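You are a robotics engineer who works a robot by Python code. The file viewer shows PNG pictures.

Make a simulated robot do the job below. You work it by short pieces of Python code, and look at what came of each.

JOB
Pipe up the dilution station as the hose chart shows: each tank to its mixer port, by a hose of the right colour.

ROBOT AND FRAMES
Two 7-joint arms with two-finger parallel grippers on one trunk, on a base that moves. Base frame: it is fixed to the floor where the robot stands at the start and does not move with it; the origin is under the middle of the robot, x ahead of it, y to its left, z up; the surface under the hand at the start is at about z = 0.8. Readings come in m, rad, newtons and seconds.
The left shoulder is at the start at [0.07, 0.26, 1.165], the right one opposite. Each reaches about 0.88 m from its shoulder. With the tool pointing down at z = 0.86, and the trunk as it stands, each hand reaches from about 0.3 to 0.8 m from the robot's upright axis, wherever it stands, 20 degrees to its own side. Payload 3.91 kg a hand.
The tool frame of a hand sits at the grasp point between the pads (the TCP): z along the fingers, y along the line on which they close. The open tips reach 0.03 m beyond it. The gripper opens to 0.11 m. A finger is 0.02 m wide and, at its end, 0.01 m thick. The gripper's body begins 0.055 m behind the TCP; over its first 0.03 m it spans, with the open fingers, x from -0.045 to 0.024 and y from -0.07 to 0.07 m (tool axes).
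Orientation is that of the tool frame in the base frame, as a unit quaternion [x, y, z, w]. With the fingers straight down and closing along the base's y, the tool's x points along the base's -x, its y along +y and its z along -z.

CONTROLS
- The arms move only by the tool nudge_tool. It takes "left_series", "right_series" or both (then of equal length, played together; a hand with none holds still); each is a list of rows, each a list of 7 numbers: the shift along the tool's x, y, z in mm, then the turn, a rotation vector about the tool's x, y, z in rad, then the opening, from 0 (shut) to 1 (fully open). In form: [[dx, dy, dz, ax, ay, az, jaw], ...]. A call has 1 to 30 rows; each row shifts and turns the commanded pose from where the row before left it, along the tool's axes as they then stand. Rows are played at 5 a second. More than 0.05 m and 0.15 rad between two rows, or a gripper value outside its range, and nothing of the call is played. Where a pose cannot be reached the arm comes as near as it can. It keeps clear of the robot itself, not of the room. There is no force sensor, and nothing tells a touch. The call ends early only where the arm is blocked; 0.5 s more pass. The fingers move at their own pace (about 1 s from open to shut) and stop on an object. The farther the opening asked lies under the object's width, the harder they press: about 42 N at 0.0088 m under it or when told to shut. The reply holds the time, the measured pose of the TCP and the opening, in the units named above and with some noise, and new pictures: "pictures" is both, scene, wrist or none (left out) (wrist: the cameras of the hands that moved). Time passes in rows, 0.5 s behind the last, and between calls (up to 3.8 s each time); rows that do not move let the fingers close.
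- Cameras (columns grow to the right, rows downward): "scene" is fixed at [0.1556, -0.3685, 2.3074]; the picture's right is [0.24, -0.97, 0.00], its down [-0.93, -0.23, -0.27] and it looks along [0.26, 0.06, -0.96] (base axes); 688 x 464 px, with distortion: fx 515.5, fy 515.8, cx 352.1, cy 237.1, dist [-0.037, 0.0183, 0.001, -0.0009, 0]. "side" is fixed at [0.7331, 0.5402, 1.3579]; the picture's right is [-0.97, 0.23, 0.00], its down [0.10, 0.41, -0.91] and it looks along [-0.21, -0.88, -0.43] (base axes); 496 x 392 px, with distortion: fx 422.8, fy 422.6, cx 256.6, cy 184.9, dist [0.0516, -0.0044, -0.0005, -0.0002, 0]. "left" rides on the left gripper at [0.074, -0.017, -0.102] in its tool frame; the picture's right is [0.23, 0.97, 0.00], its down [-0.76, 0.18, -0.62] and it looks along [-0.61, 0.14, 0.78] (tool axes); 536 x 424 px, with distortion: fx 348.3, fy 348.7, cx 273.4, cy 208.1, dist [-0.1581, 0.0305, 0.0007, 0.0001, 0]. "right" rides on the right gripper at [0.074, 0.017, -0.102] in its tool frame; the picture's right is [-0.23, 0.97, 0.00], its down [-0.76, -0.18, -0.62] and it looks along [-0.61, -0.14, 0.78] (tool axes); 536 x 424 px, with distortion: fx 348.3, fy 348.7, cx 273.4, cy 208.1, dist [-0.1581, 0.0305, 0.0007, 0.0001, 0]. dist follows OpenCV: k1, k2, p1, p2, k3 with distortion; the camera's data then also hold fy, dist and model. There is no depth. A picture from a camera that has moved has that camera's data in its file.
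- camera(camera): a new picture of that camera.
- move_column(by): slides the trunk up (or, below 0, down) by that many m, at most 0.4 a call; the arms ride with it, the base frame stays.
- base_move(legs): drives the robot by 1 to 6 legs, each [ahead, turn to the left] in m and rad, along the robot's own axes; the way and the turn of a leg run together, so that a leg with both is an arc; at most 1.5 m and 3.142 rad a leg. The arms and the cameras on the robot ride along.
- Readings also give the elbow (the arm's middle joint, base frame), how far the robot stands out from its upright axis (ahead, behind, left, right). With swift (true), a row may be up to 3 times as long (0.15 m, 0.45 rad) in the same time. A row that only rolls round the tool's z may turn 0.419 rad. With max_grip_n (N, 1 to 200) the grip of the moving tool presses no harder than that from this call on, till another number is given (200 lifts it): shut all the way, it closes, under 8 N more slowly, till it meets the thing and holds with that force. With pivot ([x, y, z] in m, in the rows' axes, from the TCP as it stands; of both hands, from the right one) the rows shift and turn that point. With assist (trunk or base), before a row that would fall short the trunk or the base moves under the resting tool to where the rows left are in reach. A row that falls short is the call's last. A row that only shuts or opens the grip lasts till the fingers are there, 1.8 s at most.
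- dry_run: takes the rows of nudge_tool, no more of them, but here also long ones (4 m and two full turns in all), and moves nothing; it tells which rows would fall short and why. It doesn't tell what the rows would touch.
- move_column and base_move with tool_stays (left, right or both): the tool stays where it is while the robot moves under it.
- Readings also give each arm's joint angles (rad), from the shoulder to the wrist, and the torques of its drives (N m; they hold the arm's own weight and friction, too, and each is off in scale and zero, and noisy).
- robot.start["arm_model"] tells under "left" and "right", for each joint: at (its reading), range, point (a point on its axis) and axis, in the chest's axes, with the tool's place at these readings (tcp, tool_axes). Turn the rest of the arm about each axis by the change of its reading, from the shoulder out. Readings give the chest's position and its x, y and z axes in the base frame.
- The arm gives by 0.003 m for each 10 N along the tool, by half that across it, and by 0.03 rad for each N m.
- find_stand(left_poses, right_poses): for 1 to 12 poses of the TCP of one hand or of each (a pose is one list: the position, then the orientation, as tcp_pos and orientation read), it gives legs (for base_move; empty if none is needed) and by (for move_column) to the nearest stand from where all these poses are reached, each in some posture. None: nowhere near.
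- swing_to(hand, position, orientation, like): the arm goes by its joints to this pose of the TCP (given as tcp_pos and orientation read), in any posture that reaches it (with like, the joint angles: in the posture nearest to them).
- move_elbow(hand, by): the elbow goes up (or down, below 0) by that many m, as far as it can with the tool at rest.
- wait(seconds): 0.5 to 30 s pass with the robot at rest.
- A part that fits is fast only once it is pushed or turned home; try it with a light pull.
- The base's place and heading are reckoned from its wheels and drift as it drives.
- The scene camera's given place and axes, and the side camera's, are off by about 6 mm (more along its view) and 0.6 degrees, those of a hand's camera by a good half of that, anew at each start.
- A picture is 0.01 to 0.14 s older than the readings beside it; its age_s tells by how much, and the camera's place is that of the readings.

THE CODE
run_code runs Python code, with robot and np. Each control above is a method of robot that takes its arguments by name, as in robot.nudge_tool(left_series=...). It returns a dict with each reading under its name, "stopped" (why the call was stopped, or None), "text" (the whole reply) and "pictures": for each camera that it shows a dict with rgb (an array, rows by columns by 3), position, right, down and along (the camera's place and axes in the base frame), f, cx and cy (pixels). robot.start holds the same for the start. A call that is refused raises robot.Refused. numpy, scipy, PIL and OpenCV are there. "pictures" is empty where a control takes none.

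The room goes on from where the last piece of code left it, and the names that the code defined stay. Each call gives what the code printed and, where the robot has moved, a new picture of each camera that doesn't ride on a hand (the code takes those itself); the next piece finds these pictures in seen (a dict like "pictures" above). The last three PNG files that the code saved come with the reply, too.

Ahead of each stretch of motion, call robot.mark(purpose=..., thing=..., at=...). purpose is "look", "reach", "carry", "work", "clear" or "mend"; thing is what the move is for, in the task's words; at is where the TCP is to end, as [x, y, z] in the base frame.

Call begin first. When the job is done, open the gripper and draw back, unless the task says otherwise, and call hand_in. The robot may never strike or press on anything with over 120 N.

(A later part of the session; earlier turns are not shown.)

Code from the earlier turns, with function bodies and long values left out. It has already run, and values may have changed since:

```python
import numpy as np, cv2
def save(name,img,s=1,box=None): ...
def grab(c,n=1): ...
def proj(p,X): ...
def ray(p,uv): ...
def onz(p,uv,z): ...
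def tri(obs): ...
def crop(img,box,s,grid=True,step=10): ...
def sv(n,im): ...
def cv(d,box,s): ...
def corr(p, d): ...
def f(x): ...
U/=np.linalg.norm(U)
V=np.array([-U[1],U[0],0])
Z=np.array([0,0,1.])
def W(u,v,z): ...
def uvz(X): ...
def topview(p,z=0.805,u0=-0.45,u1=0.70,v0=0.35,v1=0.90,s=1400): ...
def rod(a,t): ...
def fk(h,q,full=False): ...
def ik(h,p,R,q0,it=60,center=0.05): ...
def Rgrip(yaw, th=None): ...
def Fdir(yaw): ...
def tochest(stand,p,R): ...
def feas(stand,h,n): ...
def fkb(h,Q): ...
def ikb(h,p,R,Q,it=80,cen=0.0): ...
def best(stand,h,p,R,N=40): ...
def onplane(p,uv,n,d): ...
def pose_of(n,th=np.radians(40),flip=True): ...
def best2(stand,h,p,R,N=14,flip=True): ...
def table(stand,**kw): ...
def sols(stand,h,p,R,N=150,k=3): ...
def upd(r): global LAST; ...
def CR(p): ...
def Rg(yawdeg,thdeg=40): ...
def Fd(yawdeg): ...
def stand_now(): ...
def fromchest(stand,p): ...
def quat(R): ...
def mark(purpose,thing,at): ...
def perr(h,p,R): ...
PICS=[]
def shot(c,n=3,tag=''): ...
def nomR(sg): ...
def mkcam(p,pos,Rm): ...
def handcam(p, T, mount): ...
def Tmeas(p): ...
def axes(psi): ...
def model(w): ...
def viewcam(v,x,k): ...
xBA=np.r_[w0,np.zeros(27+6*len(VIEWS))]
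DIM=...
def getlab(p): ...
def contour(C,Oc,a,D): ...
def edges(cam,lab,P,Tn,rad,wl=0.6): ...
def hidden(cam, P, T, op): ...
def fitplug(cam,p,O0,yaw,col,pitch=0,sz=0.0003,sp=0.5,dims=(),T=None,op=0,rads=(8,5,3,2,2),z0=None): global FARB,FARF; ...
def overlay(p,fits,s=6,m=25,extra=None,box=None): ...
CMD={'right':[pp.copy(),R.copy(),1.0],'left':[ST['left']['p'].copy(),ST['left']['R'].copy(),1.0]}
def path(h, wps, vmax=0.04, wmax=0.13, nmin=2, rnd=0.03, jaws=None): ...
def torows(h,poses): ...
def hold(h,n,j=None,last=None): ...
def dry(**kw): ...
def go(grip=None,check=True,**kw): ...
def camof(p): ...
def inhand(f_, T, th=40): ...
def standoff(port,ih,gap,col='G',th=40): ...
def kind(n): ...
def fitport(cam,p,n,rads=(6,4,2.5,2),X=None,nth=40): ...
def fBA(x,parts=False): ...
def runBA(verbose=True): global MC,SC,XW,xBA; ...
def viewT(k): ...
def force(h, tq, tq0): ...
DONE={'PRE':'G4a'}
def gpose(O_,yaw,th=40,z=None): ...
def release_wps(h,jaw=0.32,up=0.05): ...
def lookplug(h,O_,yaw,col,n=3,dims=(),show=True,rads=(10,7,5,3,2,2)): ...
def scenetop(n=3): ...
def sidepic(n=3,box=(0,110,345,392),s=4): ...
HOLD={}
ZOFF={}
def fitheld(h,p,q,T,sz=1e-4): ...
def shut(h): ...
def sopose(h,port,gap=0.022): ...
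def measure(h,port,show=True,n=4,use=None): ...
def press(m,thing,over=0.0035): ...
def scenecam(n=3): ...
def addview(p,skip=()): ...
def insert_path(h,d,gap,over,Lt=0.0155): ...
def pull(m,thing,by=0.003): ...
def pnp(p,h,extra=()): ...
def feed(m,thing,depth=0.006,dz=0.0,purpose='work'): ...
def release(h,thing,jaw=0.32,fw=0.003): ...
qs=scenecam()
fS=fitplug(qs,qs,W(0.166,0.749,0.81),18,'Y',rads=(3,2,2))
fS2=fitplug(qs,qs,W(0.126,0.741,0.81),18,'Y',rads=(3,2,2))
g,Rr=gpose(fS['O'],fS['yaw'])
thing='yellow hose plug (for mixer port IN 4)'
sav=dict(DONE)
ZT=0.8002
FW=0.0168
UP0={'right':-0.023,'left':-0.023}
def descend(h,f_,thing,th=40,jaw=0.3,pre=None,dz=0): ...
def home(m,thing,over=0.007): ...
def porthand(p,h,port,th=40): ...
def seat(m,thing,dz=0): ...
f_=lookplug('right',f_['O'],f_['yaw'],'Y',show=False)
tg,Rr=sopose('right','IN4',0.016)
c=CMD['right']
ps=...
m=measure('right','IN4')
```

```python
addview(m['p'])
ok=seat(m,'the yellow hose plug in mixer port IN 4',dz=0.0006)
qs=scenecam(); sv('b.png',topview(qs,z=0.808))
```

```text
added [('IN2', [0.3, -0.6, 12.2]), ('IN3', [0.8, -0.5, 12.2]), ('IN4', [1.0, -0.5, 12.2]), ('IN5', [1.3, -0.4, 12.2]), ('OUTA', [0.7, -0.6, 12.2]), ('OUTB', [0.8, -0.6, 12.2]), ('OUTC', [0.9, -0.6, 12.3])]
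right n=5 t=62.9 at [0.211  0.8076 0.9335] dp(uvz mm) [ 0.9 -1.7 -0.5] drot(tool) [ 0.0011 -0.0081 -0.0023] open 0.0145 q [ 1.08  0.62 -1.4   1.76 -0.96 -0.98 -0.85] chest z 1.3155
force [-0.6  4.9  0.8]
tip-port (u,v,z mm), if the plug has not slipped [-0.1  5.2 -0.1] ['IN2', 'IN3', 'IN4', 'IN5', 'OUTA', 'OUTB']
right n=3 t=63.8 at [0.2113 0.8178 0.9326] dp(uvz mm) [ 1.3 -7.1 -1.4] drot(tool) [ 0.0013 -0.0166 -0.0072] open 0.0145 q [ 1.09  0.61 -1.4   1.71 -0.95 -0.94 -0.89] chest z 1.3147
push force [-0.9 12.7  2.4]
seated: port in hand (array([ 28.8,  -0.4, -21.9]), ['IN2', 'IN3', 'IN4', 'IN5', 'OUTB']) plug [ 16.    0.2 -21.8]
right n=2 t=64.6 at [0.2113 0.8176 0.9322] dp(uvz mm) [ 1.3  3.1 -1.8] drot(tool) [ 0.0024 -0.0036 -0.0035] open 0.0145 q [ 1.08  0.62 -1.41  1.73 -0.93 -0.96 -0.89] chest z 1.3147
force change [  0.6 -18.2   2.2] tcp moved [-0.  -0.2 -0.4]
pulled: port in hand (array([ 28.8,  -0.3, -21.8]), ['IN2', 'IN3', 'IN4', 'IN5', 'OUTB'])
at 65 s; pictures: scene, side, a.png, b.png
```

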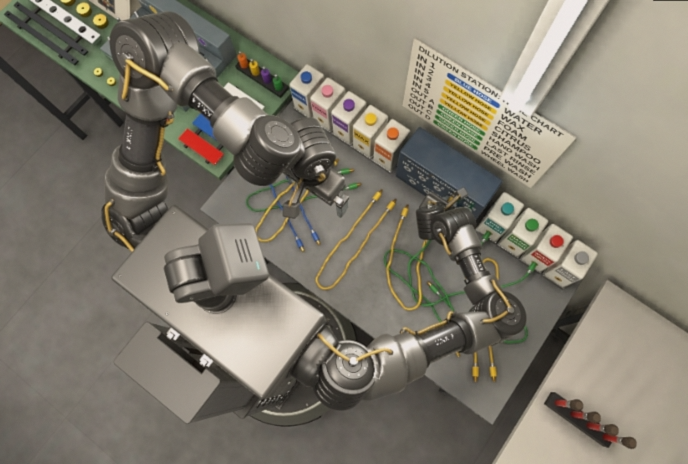

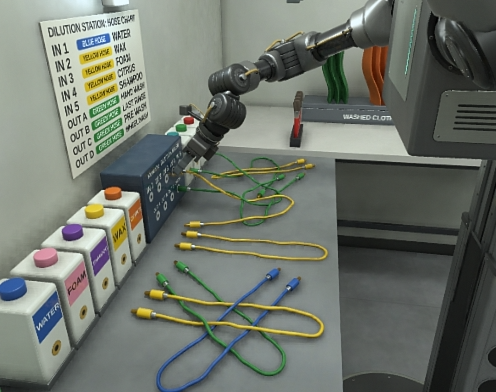

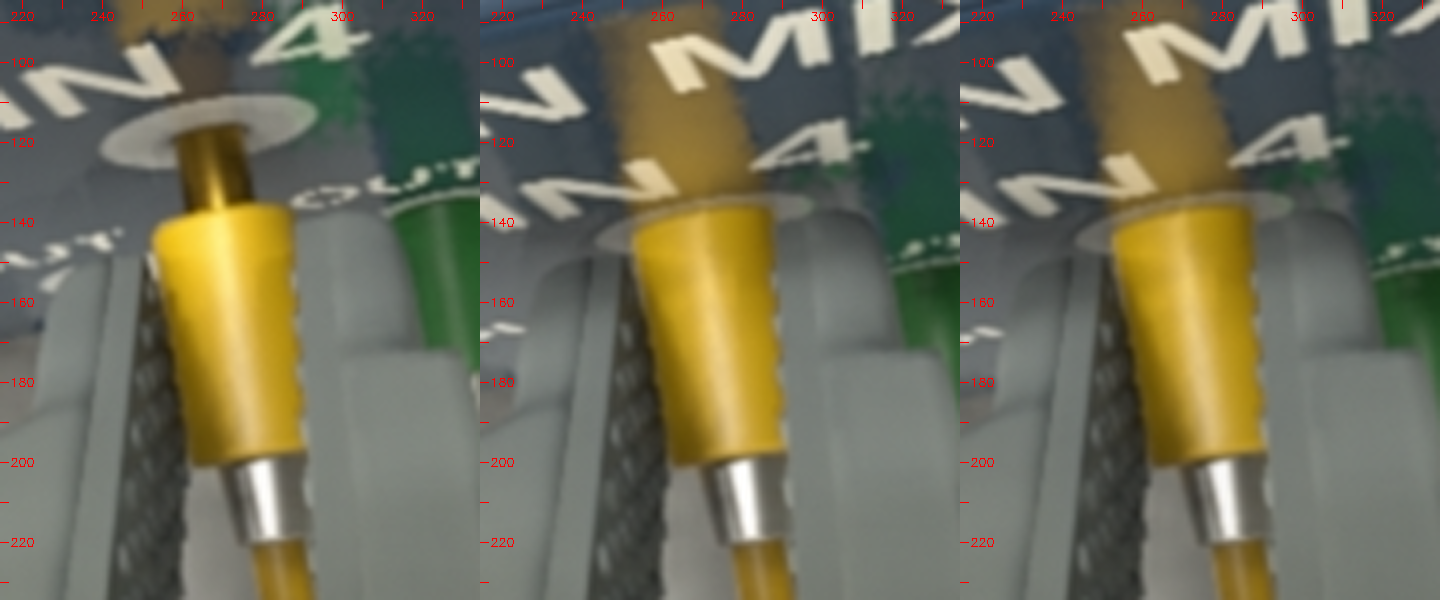

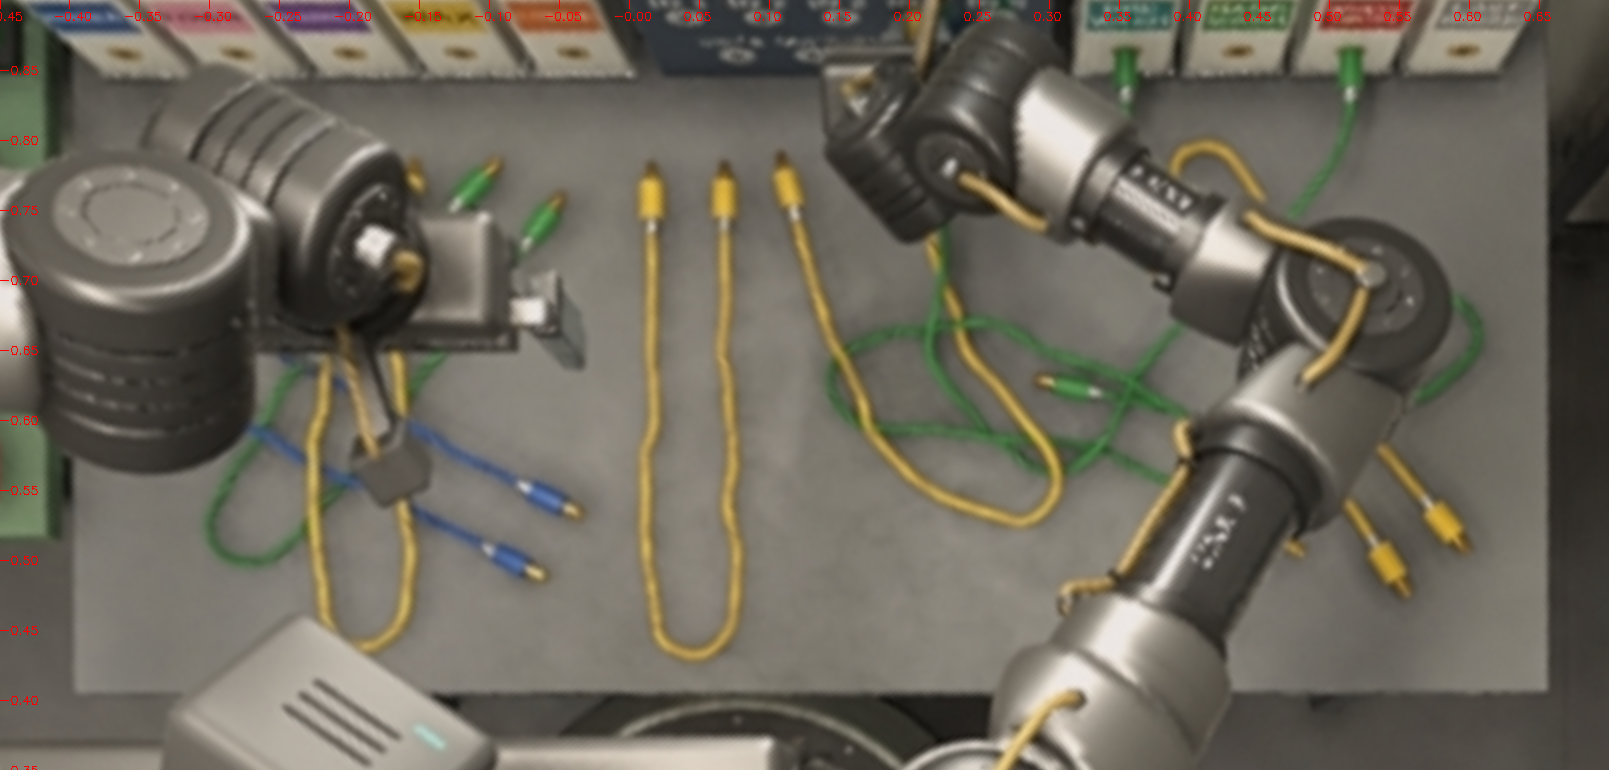

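```python
DONE['IN4']='Y3b'
def measure(h,port,show=True,n=4):
    p=shot(h,n,'standoff '+port); q,T,pf,x_=pnp(p,h); Uu,Vv=axes(xBA[0]); H=HOLD[h]
    assert port in [g['n'] for g in pf], 'port not seen'
    g=fitport(q,p,port); fr=fitheld(h,p,q,T,sz=0.01); sb=inhand(fr,T,H['th'])[0][2]/1e3
    up0=H['up']; H['up']=0.5*(up0+sb) if abs(sb-up0)<0.003 else up0; fa=fitheld(h,p,q,T); ih=inhand(fa,T,H['th']); H['up']=up0
    Xp=XW[port]+g['d'][0]*1e-3*Uu; dd=Xp-fa['tip']; gap=dd@Vv; d=dd-gap*Vv
    print('pose corr',np.round(uvz(x_[:3]),1),np.round(x_[3:],1),[(g_['n'],round(float(g_['good']),2)) for g_ in pf],np.round(g['d'],2))
    print('held',np.round(ih[0],1),np.round(ih[1:],1),'rms %.2f'%fa['rms'],'up: grasp %.1f size-based %.1f'%(up0*1e3,sb*1e3),'yaw %.1f'%fa['yaw'])
    print('OFFSET du %.1f dz %.1f gap %.1f'%(d@U*1e3,d[2]*1e3,gap*1e3),'T-cmd',np.round(uvz(T[0]-CMD[h][0])*1e3,1))
    if show: sv('a.png',overlay(p,pf+[fa],3,box=(0,0,536,310)))
    return dict(h=h,port=port,d=d,gap=gap,p=p,q=q,T=T,fa=fa,pf=pf)
fS=fitplug(qs,qs,W(0.115,0.765,0.808),17,'Y',rads=(3,2,2)); print(uvz(fS['O']),fS['yaw'])
g,Rr=gpose(fS['O'],fS['yaw'])
release('right','yellow hose plug in IN 4',fw=0.0035)
thing='yellow hose plug (for CITRUS tank)'
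mark('reach',thing,g)
ps=path('right',release_wps('right',up=0.035)+[(g+0.115*Z+0.025*U,Rr,0.3),(g+0.065*Z,Rr,0.3)],vmax=0.035,rnd=0.02)
r=go(right=ps)
f_=lookplug('right',fS['O'],fS['yaw'],'Y')
```

```text
[0.1132 0.7639 0.808 ] 14.222827997398774
right n=2 t=65.7 at [0.2119 0.8172 0.9331] dp(uvz mm) [ 1.9 -0.8 -0.9] drot(tool) [ 0.002  -0.0013 -0.0012] open 0.0355 q [ 1.08  0.62 -1.4   1.73 -0.93 -0.96 -0.89] chest z 1.3143
right n=7 t=67.6 at [0.1185 0.7479 0.8953] dp(uvz mm) [ 1.2  0.3 -0.9] drot(tool) [-0.0008 -0.0001  0.0011] open 0.0325 q [ 0.99  0.53 -1.52  1.85 -0.73 -1.06 -1.09] chest z 1.3144
plug [0.1135 0.7646 0.808 ] yaw 14.0 pitch -0.7 rms 0.15 used 60 T-cmd [ 1.3  0.4 -1.6]
at 68 s; pictures: scene, side, a.png
```

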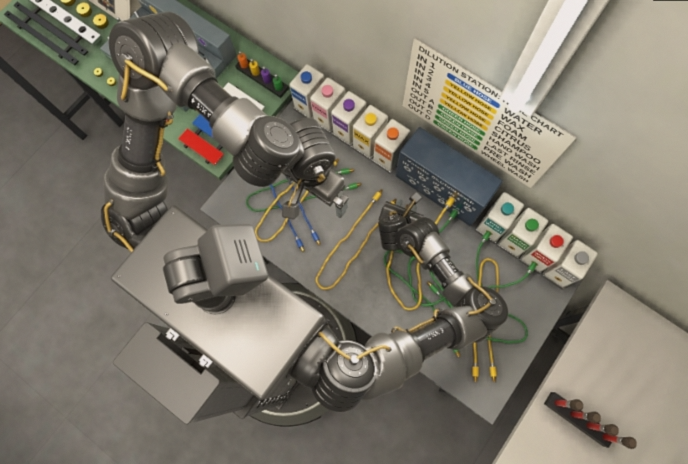

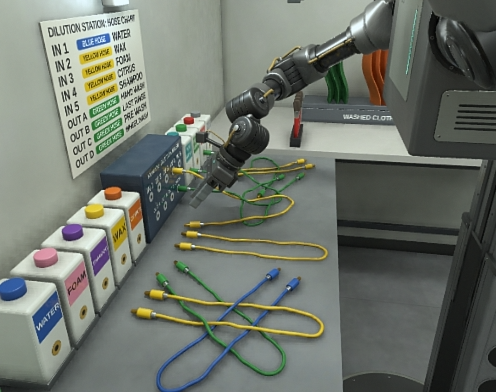

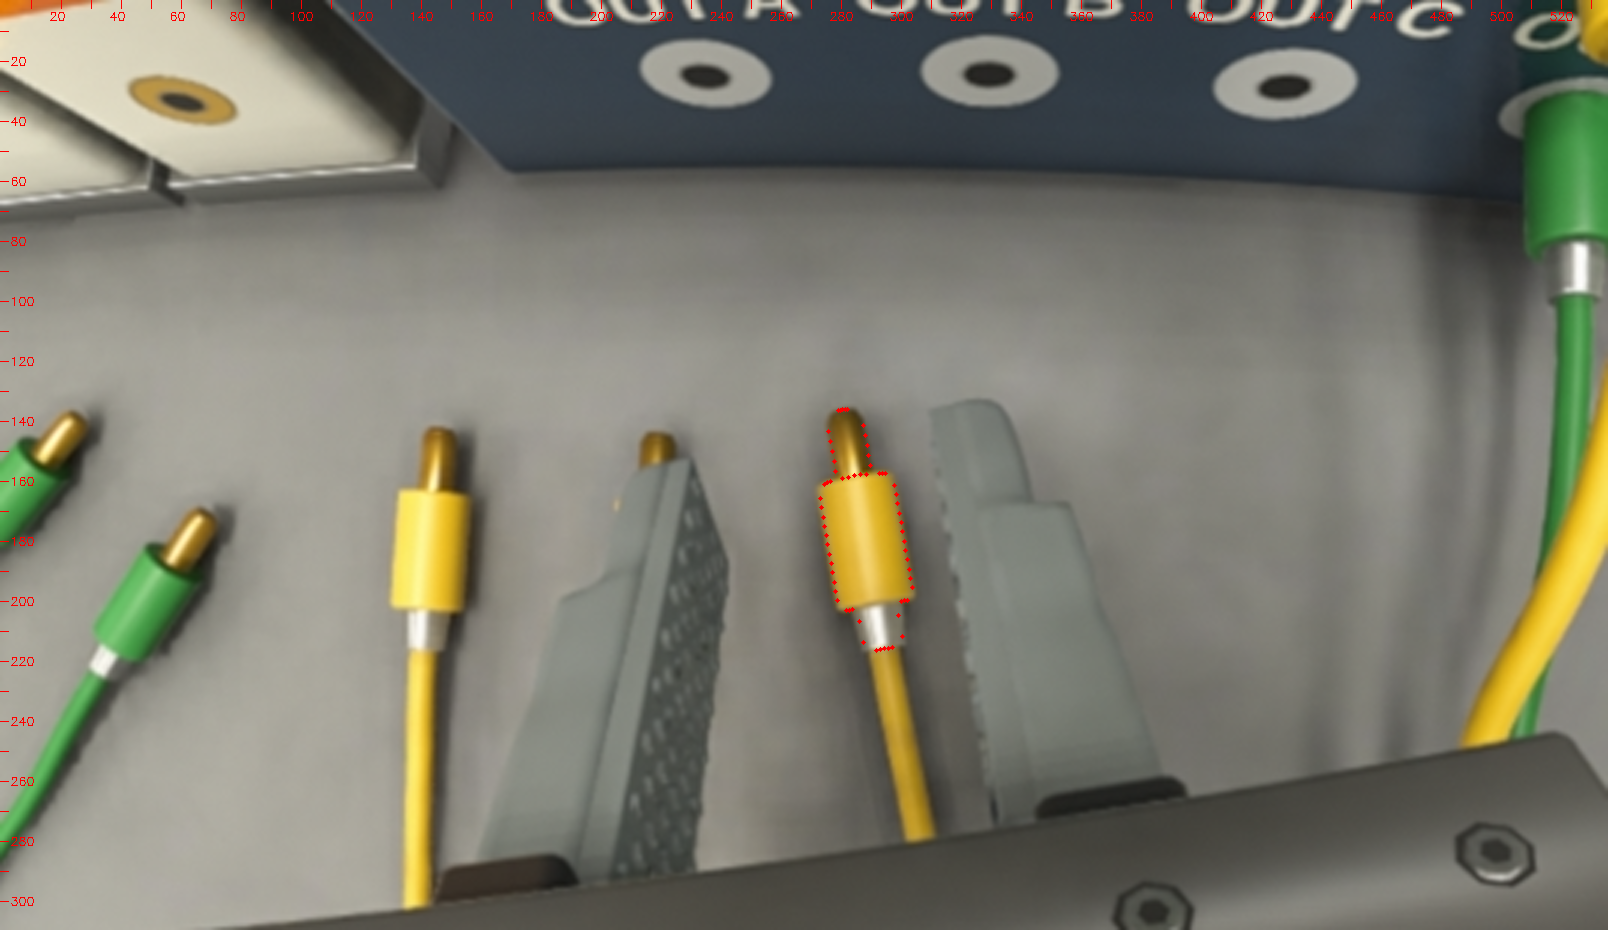

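```python
BIAS={'right':W(0.0011,0.0003,-0.0013),'left':np.zeros(3)}
def sopose(h,port,gap=0.016):
    H=HOLD[h]; return standoff(port,H['ih'],gap,H['col'])-BIAS[h],Rg(0,H['th'])
addview(f_['p'])
f2=descend('right',f_,thing)
f3=shut('right')
tg,Rr=sopose('right','CITRUS'); c=CMD['right']
mark('carry','yellow hose plug to the CITRUS tank port',tg)
ps=path('right',[(c[0]+0.055*Z-0.015*U-0.005*V,c[1],0),(tg+0.012*Z-0.04*V+0.005*U,Rr,0),(tg,Rr,0)],vmax=0.028,rnd=0.025)
go(right=ps)
m=measure('right','CITRUS')
```

```text
added [('CITRUS', [1.6, 0.3, 11.0]), ('OUTA', [0.8, -0.0, 12.2]), ('OUTB', [0.6, 0.0, 12.2]), ('OUTC', [0.5, 0.0, 12.2])]
right n=5 t=69.1 at [0.1179 0.7491 0.8312] dp(uvz mm) [1.6 1.2 0. ] drot(tool) [ 0.0015 -0.0001 -0.0017] open 0.0325 q [ 0.95  0.5  -1.7   1.7  -0.33 -0.99 -1.34] chest z 1.3144
straddle: size-based [ 16.6  -0.2 -21.8] [-0.  -0.3] rms 0.15 | table-based up -21.7
right n=1 t=69.9 at [0.1162 0.7474 0.8304] dp(uvz mm) [-0.1 -0.5 -0.8] drot(tool) [ 0.0015 -0.0001 -0.0017] open 0.0144 q [ 0.95  0.5  -1.7   1.7  -0.33 -0.99 -1.34] chest z 1.3144
held [ 17.2  -0.  -22.4] [ 0.1 -0. ] rms 0.11
right n=10 t=72.4 at [-0.0328  0.7858  0.8737] dp(uvz mm) [0.4 1.5 0.2] drot(tool) [-0.0009  0.0007  0.002 ] open 0.0144 q [ 0.93  0.03 -1.41  1.32 -0.8  -1.24 -0.96] chest z 1.3144
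pose corr [-0.6 -0.7  0.5] [ 1.7  0.6 -1.2] [('WAX', 1.0), ('CITRUS', 1.0), ('OUTA', 1.0)] [-0.04  0.1  11.  ]
held [ 17.2  -0.1 -22.1] [0.2 1. ] rms 0.15 up: grasp -22.4 size-based -21.9 yaw 0.3
OFFSET du 1.1 dz -1.5 gap 15.6 T-cmd [ 0.1  0.7 -0.6]
at 72 s; pictures: scene, side, a.png
```

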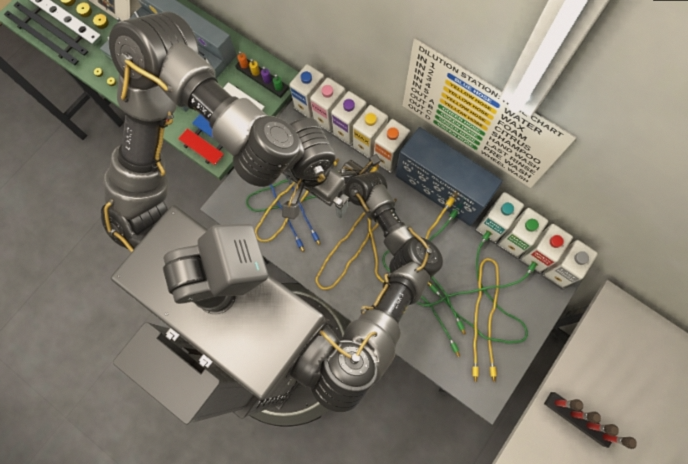

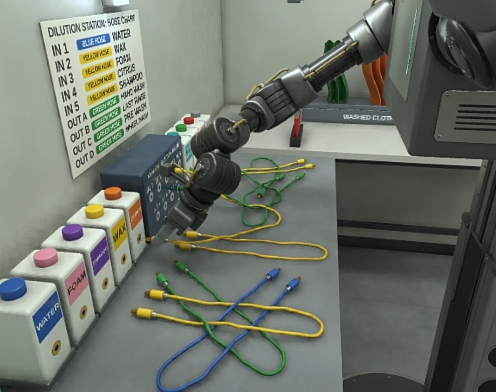

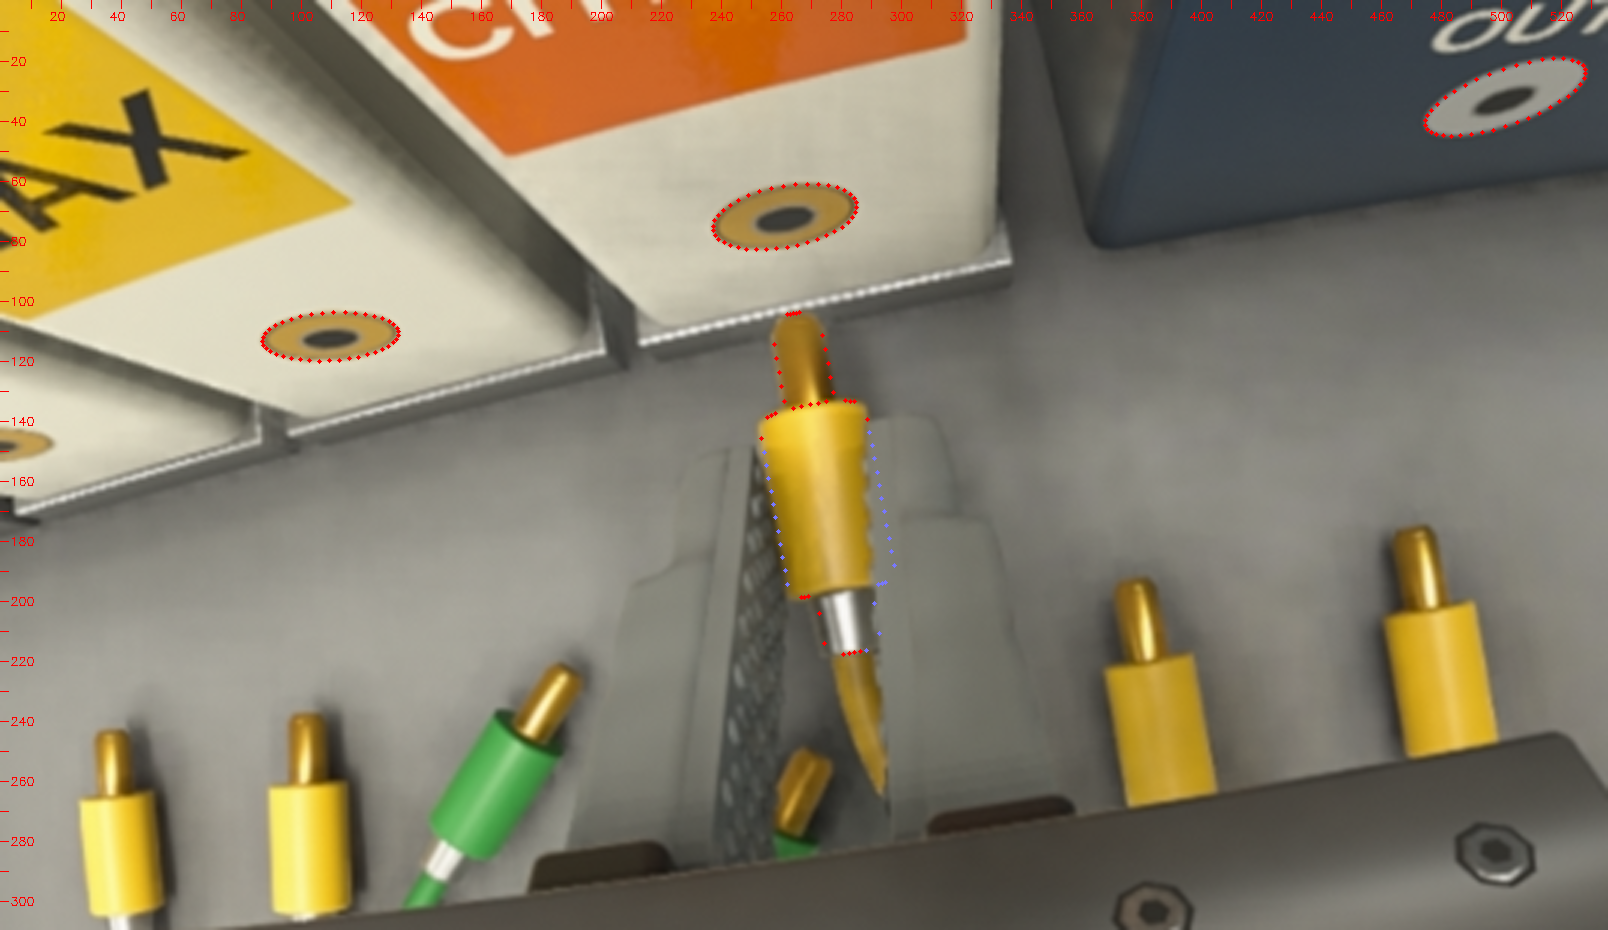

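```python
addview(m['p'])
ok=seat(m,'the yellow hose plug in the CITRUS tank port',dz=0.0003)
qs=scenecam(); sv('b.png',topview(qs,z=0.808))
```

```text
added [('WAX', [1.9, 1.1, 10.9]), ('CITRUS', [0.9, 1.0, 10.9]), ('OUTA', [0.2, 0.4, 12.1])]
right n=5 t=73.6 at [-0.0323  0.8056  0.8725] dp(uvz mm) [-0.2 -1.3  0.2] drot(tool) [ 0.0039 -0.0023 -0.0009] open 0.0144 q [ 0.97  0.02 -1.44  1.25 -0.76 -1.16 -0.99] chest z 1.3144
force [ 0.1  4.1 -0.6]
tip-port (u,v,z mm), if the plug has not slipped [-0.1  5.   0.6] ['WAX', 'CITRUS', 'OUTA']
right n=3 t=74.5 at [-0.0324  0.8163  0.8719] dp(uvz mm) [-0.2 -6.2 -0.4] drot(tool) [ 0.0011 -0.0081 -0.0023] open 0.0144 q [ 0.99  0.   -1.44  1.19 -0.74 -1.12 -1.02] chest z 1.314
push force [-1.7 15.2 -1.9]
seated: port in hand (array([ 29.8,  -0.1, -22.3]), ['WAX', 'CITRUS', 'OUTA']) plug [ 17.2  -0.1 -22.1]
right n=2 t=75.3 at [-0.0324  0.8158  0.8714] dp(uvz mm) [-0.2  3.9 -0.9] drot(tool) [0.0004 0.0052 0.0007] open 0.0144 q [ 0.99  0.01 -1.46  1.22 -0.73 -1.14 -1.01] chest z 1.3152
force change [  2.8 -20.5   2.1] tcp moved [-0.  -0.4 -0.5]
pulled: port in hand (array([ 29.8,  -0.3, -22.2]), ['WAX', 'CITRUS', 'OUTA'])
at 75 s; pictures: scene, side, a.png, b.png
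```

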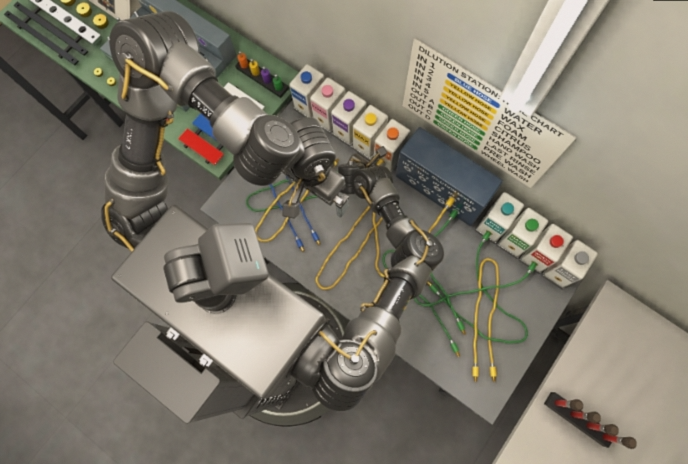

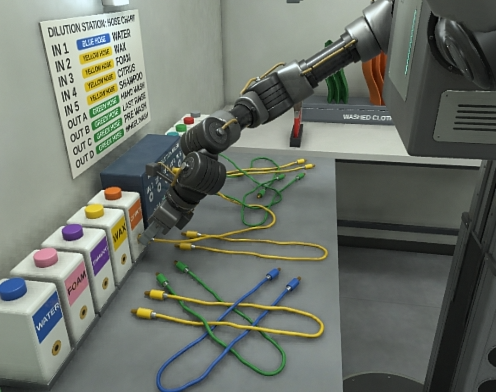

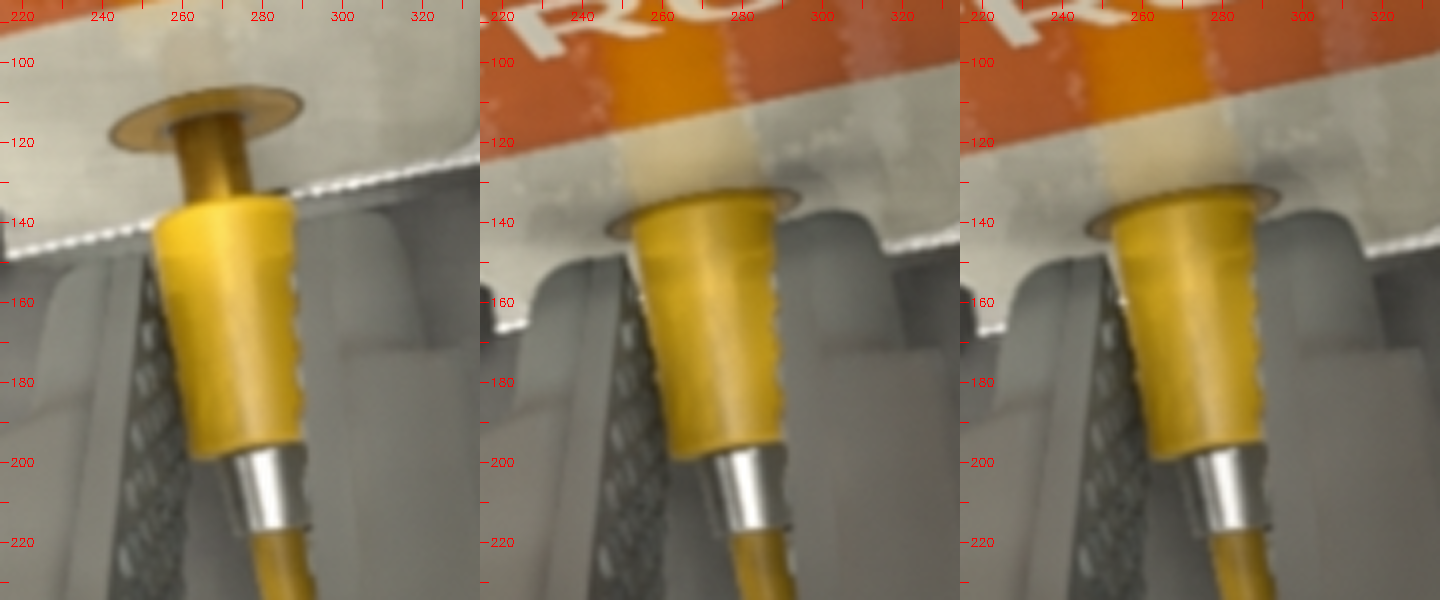

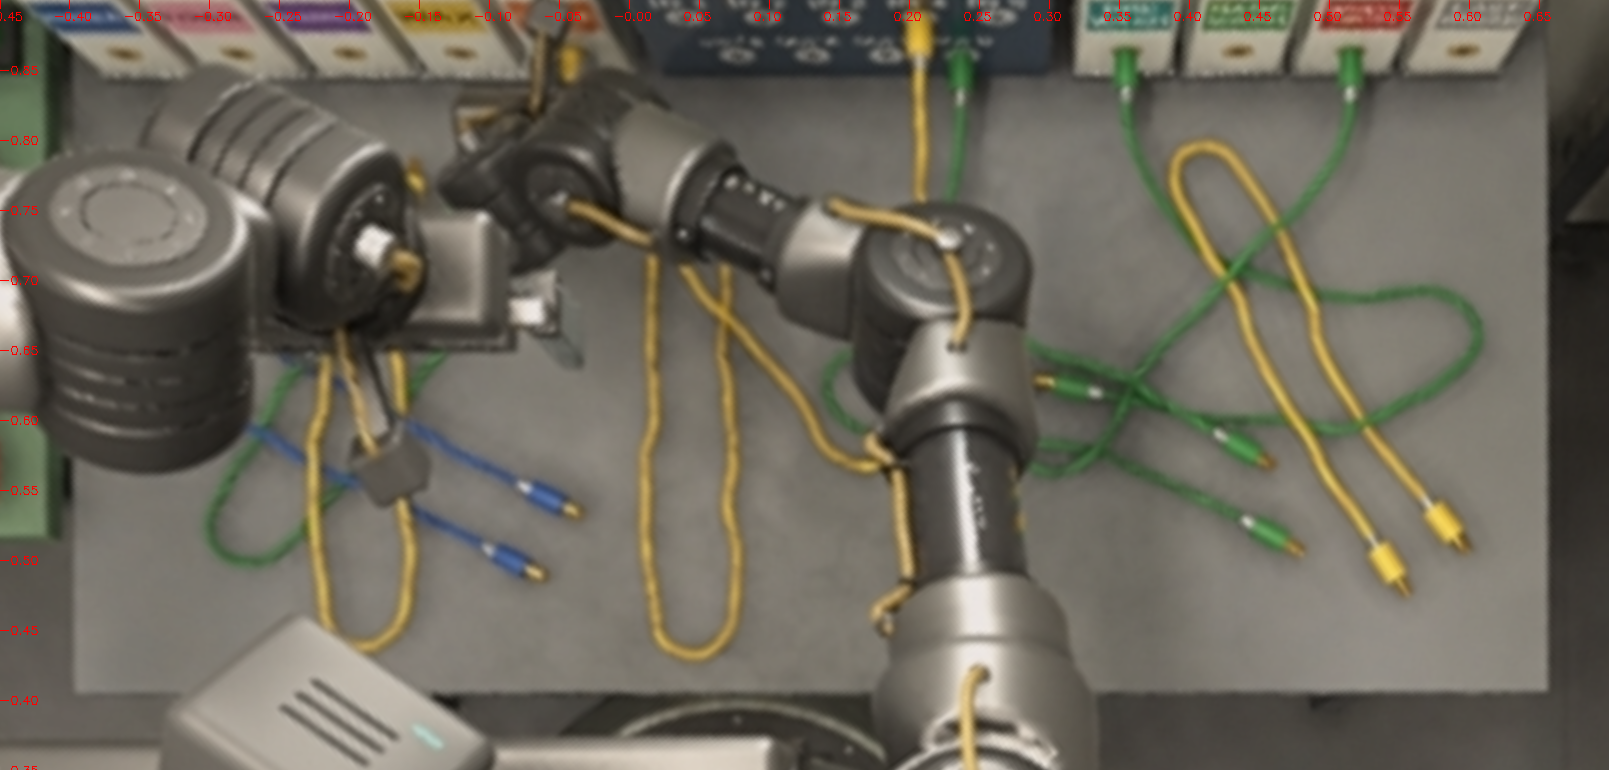

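```python
DONE['CITRUS']='Y3a'; runBA(False); print(xBA[:6],xBA[6:24],MC['right'])
fA=fitplug(qs,qs,W(0.44,0.583,0.808),-122,'G',rads=(3,2,2)); print(uvz(fA['O']),fA['yaw'])
fB=fitplug(qs,qs,W(0.459,0.519,0.808),-118,'G',rads=(3,2,2)); print(uvz(fB['O']),fB['yaw'])
st=stand_now()
for zc in [1.315,1.37,1.425]:
  for th in [40,35]:
    g,Rr=gpose(fA['O'],fA['yaw'],th)
    for o in sols((st[0],st[1],st[2],zc),'right',g,Rr,k=2): print(zc,th,np.round(o[0],2),'%.2f'%o[1],np.round(o[2],2))
for th in [40,36]:
    g,Rr=gpose(fA['O'],fA['yaw'],th)
    ps=path('right',release_wps('right',up=0.06)+[(W(0.2,0.68,0.97),Rg(-50,th),0.3),(g+0.07*Z,Rr,0.3),(g,Rr,0.3)],vmax=0.045,wmax=0.14); print(th,len(ps),dry(right=ps))
```

```text
[ 0.0016  0.8466 -0.0001  0.8498  0.9099  0.8448] [-0.3413 -0.2641 -0.1859 -0.1083 -0.0304  0.0566  0.1088  0.1607  0.2129  0.265   0.0828  0.1349  0.1869  0.239   0.3529  0.4308  0.5089  0.5869] [ 0.0032  0.0005  0.0001  0.0008  0.0005 -0.004 ]
[0.4371 0.5801 0.808 ] -118.92092080335337
[0.4564 0.5192 0.808 ] -118.66173947657983
1.315 40 [ 1.35  0.46 -2.35  1.54 -1.39 -0.12  1.7 ] 0.07 [ 0.41 -0.41 -0.1 ]
1.315 40 [ 1.41 -0.37  2.46  1.69  0.16  0.26  2.38] 0.03 [ 0.42 -0.14 -0.08]
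1.315 35 [ 1.35  0.54 -2.29  1.6  -1.37 -0.18  1.68] 0.10 [ 0.39 -0.43 -0.09]
1.315 35 [ 1.41 -0.37  2.4   1.73  0.27  0.17  2.37] 0.03 [ 0.42 -0.14 -0.08]
1.37 40 [ 1.19  0.43 -2.26  1.32 -1.38 -0.19  1.58] 0.09 [ 0.39 -0.4  -0.15]
1.37 40 [ 1.22 -0.39  2.3   1.51  0.29  0.3   2.53] 0.01 [ 0.4  -0.14 -0.14]
1.37 35 [ 1.19  0.51 -2.2   1.39 -1.34 -0.25  1.56] 0.12 [ 0.38 -0.42 -0.14]
1.37 35 [ 0.11  0.43 -0.34  1.57 -0.01 -1.97 -0.83] 0.04 [ 0.14 -0.41 -0.34]
1.425 40 [ 0.18  0.41 -0.5   1.31  0.03 -1.84 -0.75] 0.17 [ 0.16 -0.4  -0.34]
1.425 40 [ 1.01  0.38 -2.12  1.03 -1.36 -0.28  1.4 ] 0.11 [ 0.37 -0.38 -0.2 ]
1.425 35 [ 0.13  0.39 -0.37  1.37 -0.07 -1.8  -0.74] 0.21 [ 0.14 -0.4  -0.35]
1.425 35 [ 1.02  0.46 -2.06  1.13 -1.32 -0.33  1.38] 0.15 [ 0.36 -0.41 -0.2 ]
40 20 every row is in reach
36 20 every row is in reach
at 75 s; pictures: scene, side
```

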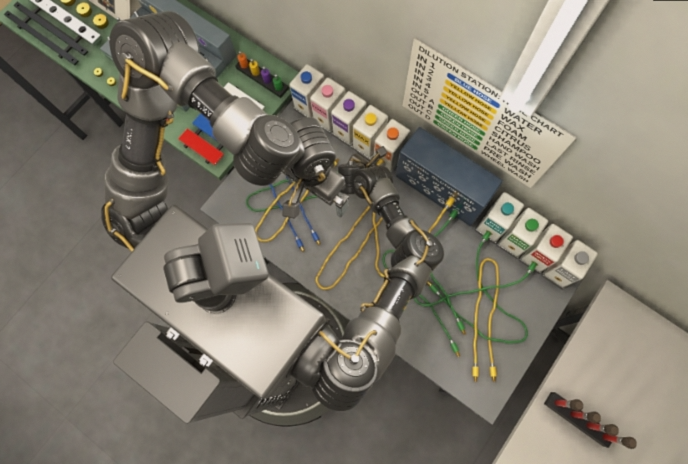

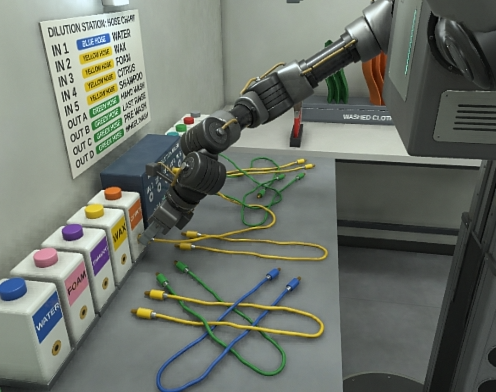

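```python
release('right','yellow hose plug in the CITRUS port',fw=0.0035)
thing='green hose plug (for mixer port OUT B)'
g,Rr=gpose(fA['O'],fA['yaw'])
mark('reach',thing,g)
ps=path('right',release_wps('right',up=0.06)+[(W(0.2,0.68,0.97),Rg(-52),0.26),(g+0.065*Z,Rr,0.26)],vmax=0.045,wmax=0.135)
r=go(right=ps)
f_=lookplug('right',fA['O'],fA['yaw'],'G')
qs=scenecam(); sv('b.png',topview(qs,z=0.808))
```

```text
right n=2 t=75.9 at [-0.0312  0.815   0.8749] dp(uvz mm) [ 1.  -0.4  2.6] drot(tool) [ 0.0008 -0.0008 -0.0037] open 0.0356 q [ 0.99  0.01 -1.44  1.21 -0.74 -1.14 -1.01] chest z 1.3143
right n=19 t=81.5 at [0.4218 0.5855 0.8948] dp(uvz mm) [-0.6 -2.7 -1.4] drot(tool) [-0.0004  0.0027 -0.0008] open 0.0285 q [ 1.58  0.42 -2.56  1.78 -1.28  0.01  1.83] chest z 1.314
plug [0.4349 0.5809 0.8107] yaw -118.1 pitch -7.4 rms 0.20 used 57 T-cmd [ 0.3 -2.2 -2.3]
at 82 s; pictures: scene, side, a.png, b.png
```

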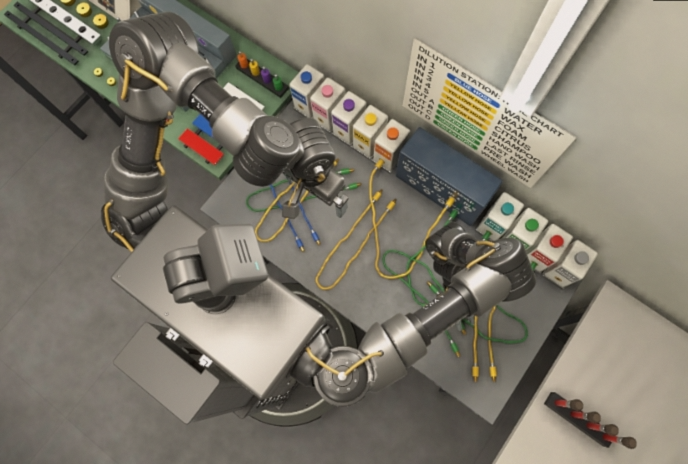

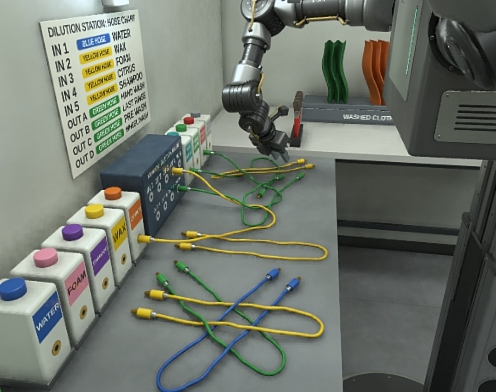

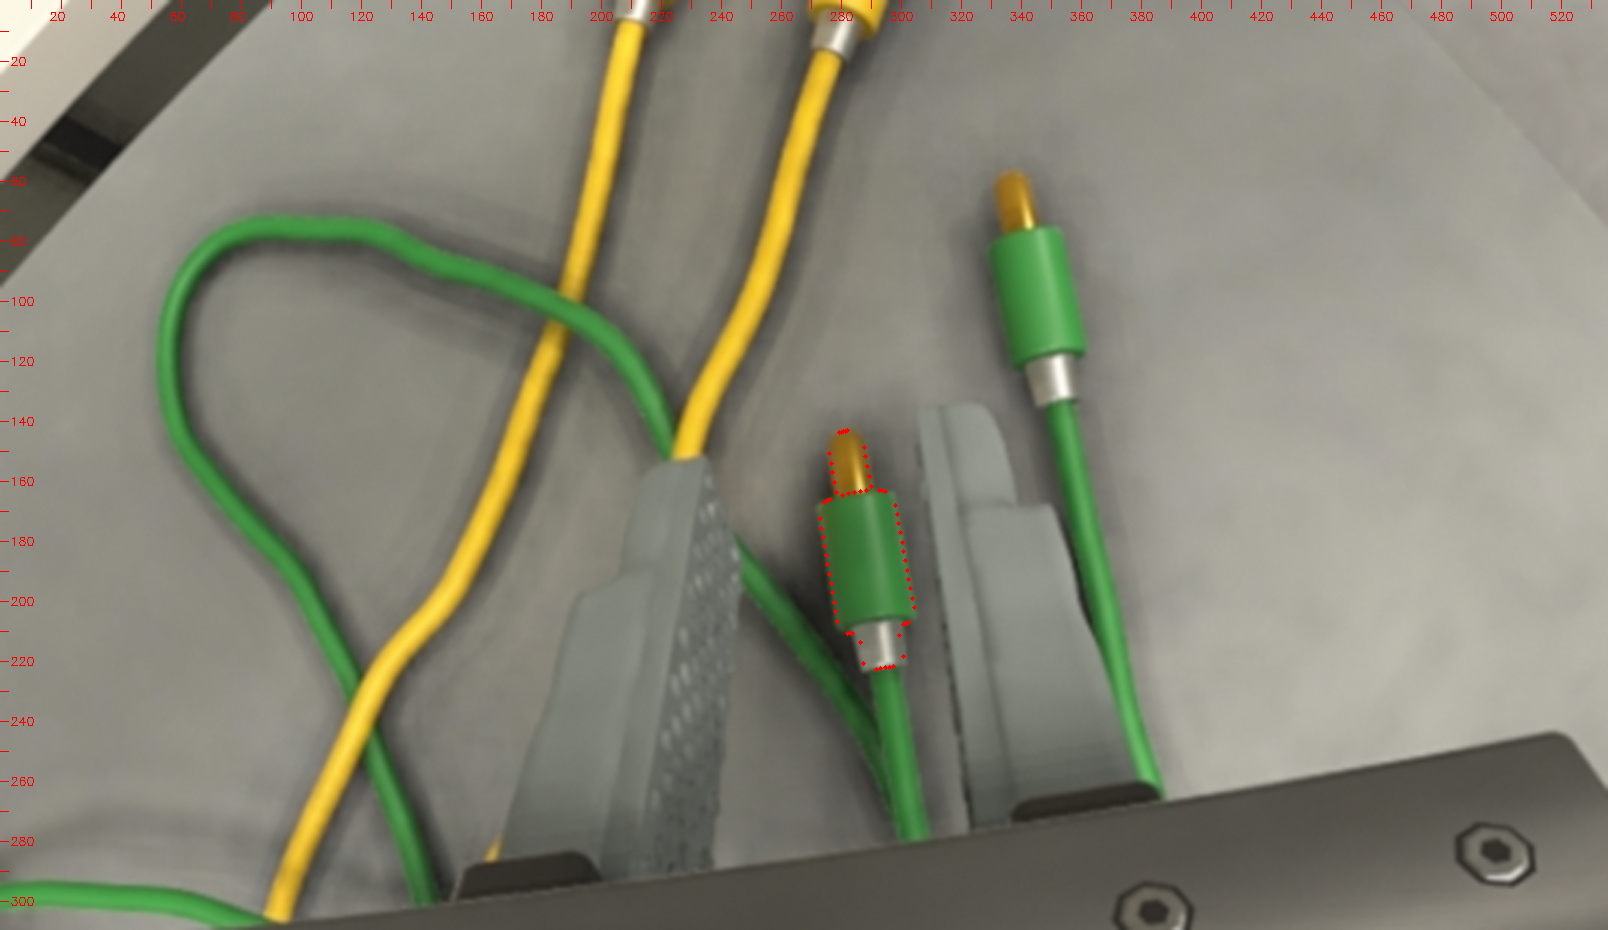

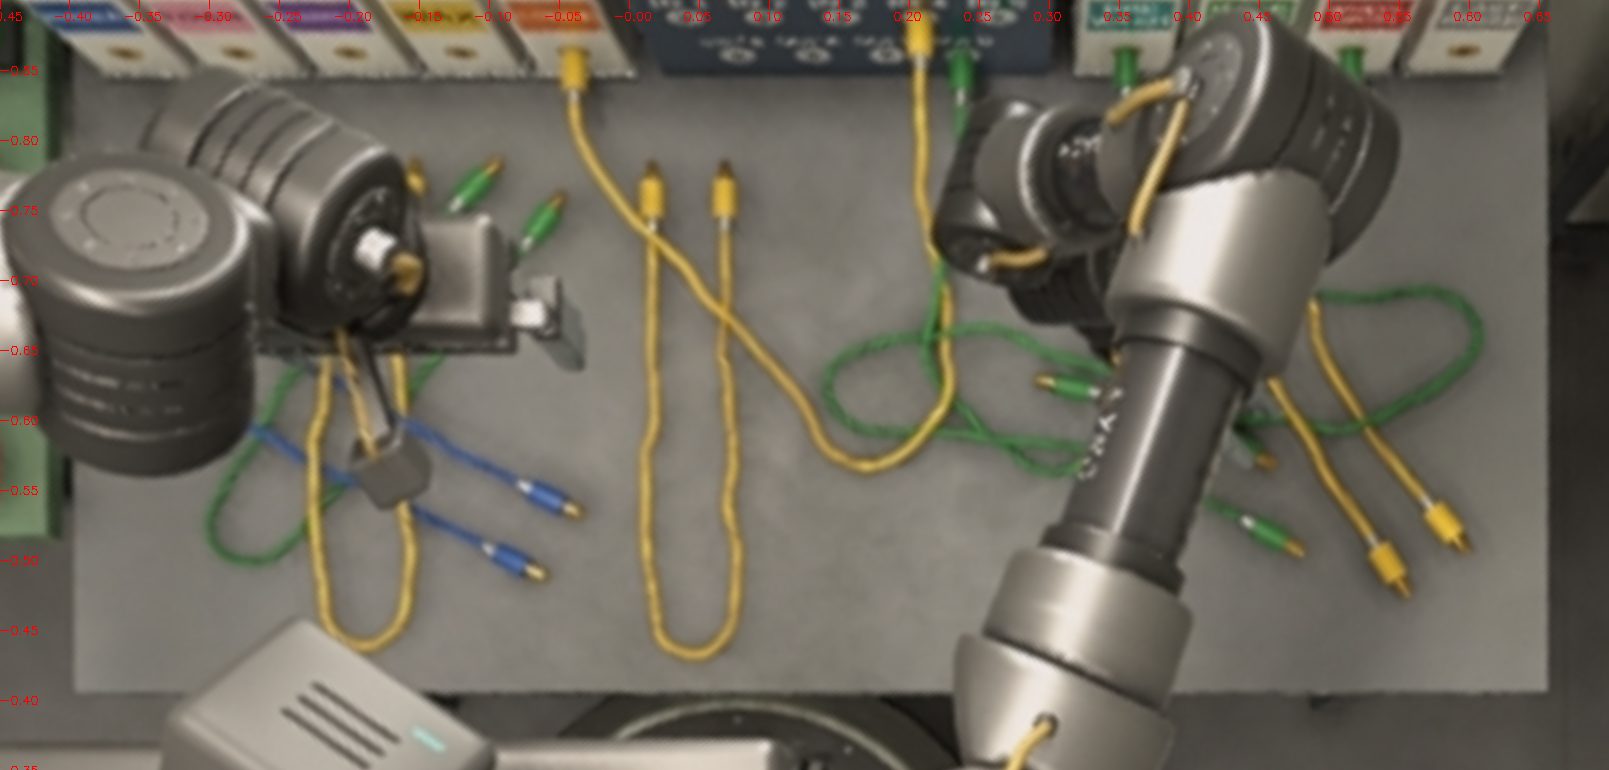

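```python
def lookplug(h,O_,yaw,col,n=3,dims=(),show=True,rads=(10,7,5,3,2,2),free=False,pitch=0):
    p=shot(h,n,'look'); q,T=camof(p); O_=O_.copy()
    if not free: O_[2]=ZT+DIM[col]['rs']
    f_=fitplug(q,p,O_,yaw,col,T=T,op=p['open'],dims=dims,rads=rads,pitch=pitch,**(dict(sz=0.003,sp=10) if free else {})); f_['T']=T; f_['p']=p
    print('plug',uvz(f_['O']),'yaw %.1f pitch %.1f rms %.2f used %d'%(f_['yaw'],f_['pitch'],f_['rms'],((f_['w']>0.3)&(np.abs(f_['res'])<0.7)).sum()),'T-cmd',np.round(uvz(T[0]-CMD[h][0])*1e3,1))
    if show: sv('a.png',overlay(p,[f_],3,box=(0,0,536,310)))
    return f_
def descend2(h,f_,thing,th=40,jaw=0.3,pre=None,up=0.0222,fw=None):
    # grasp of a plug that lies pitched: the hand takes the usual place in the plug's own frame
    fw=FW if fw is None else fw; pr=np.radians(f_['pitch']); F=Fd(f_['yaw']); a=np.cos(pr)*F+np.sin(pr)*Z; n=np.cos(pr)*Z-np.sin(pr)*F
    thg=th+f_['pitch']; g=f_['O']-fw*a+up*n-(f_['T'][0]-CMD[h][0]); Rr=Rg(f_['yaw'],thg)
    low=g[2]+BIAS[h][2]-(0.0096*np.sin(np.radians(thg))+0.0291*np.cos(np.radians(thg))); print('finger low',low); assert low>ZT+0.0005
    mark('reach',thing,g)
    go(**{h:path(h,(pre or [])+[(g,Rr,jaw)],vmax=0.02,wmax=0.08)})
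    p=shot(h,4,'straddle'); q,T=camof(p); col=f_['col']
    f2=fitplug(q,p,T[0]+fw*a-up*n,f_['yaw'],col,pitch=f_['pitch'],T=T,op=p['open'],sz=0.01,sp=10); f2['p']=p; f2['T']=T
    th2=th-inhand(f2,T,th)[2]; ih=inhand(f2,T,th2); print('straddle: world pitch %.1f, level at tilt %.1f'%(f2['pitch'],th2),np.round(ih[0],1),np.round(ih[1:],1),'rms %.2f'%f2['rms'])
    HOLD[h]=dict(col=col,th=th2,up=ih[0][2]/1e3,ih=ih[0]/1e3)
    return f2
f_=lookplug('right',f_['O'],f_['yaw'],'G',n=6,free=True,pitch=-8,rads=(3,2,2),show=False)
f2=descend2('right',f_,thing,jaw=0.24)
sv('a.png',overlay(f2['p'],[f2],5,m=55))
```

```text
plug [0.4348 0.5809 0.8112] yaw -118.1 pitch -7.8 rms 0.17 used 56 T-cmd [ 0.3 -2.2 -2.3]
finger low 0.806741103311241
right n=5 t=83.0 at [0.4232 0.59   0.837 ] dp(uvz mm) [ 0.8  0.5 -0.8] drot(tool) [ 0.0025 -0.0008 -0.0011] open 0.0265 q [ 1.43  0.54 -2.4   1.68 -1.25 -0.16  1.69] chest z 1.3147
straddle: world pitch -8.0, level at tilt 40.3 [ 18.2  -2.4 -23. ] [ 0.3 -0. ] rms 0.19
at 83 s; pictures: scene, side, a.png
```

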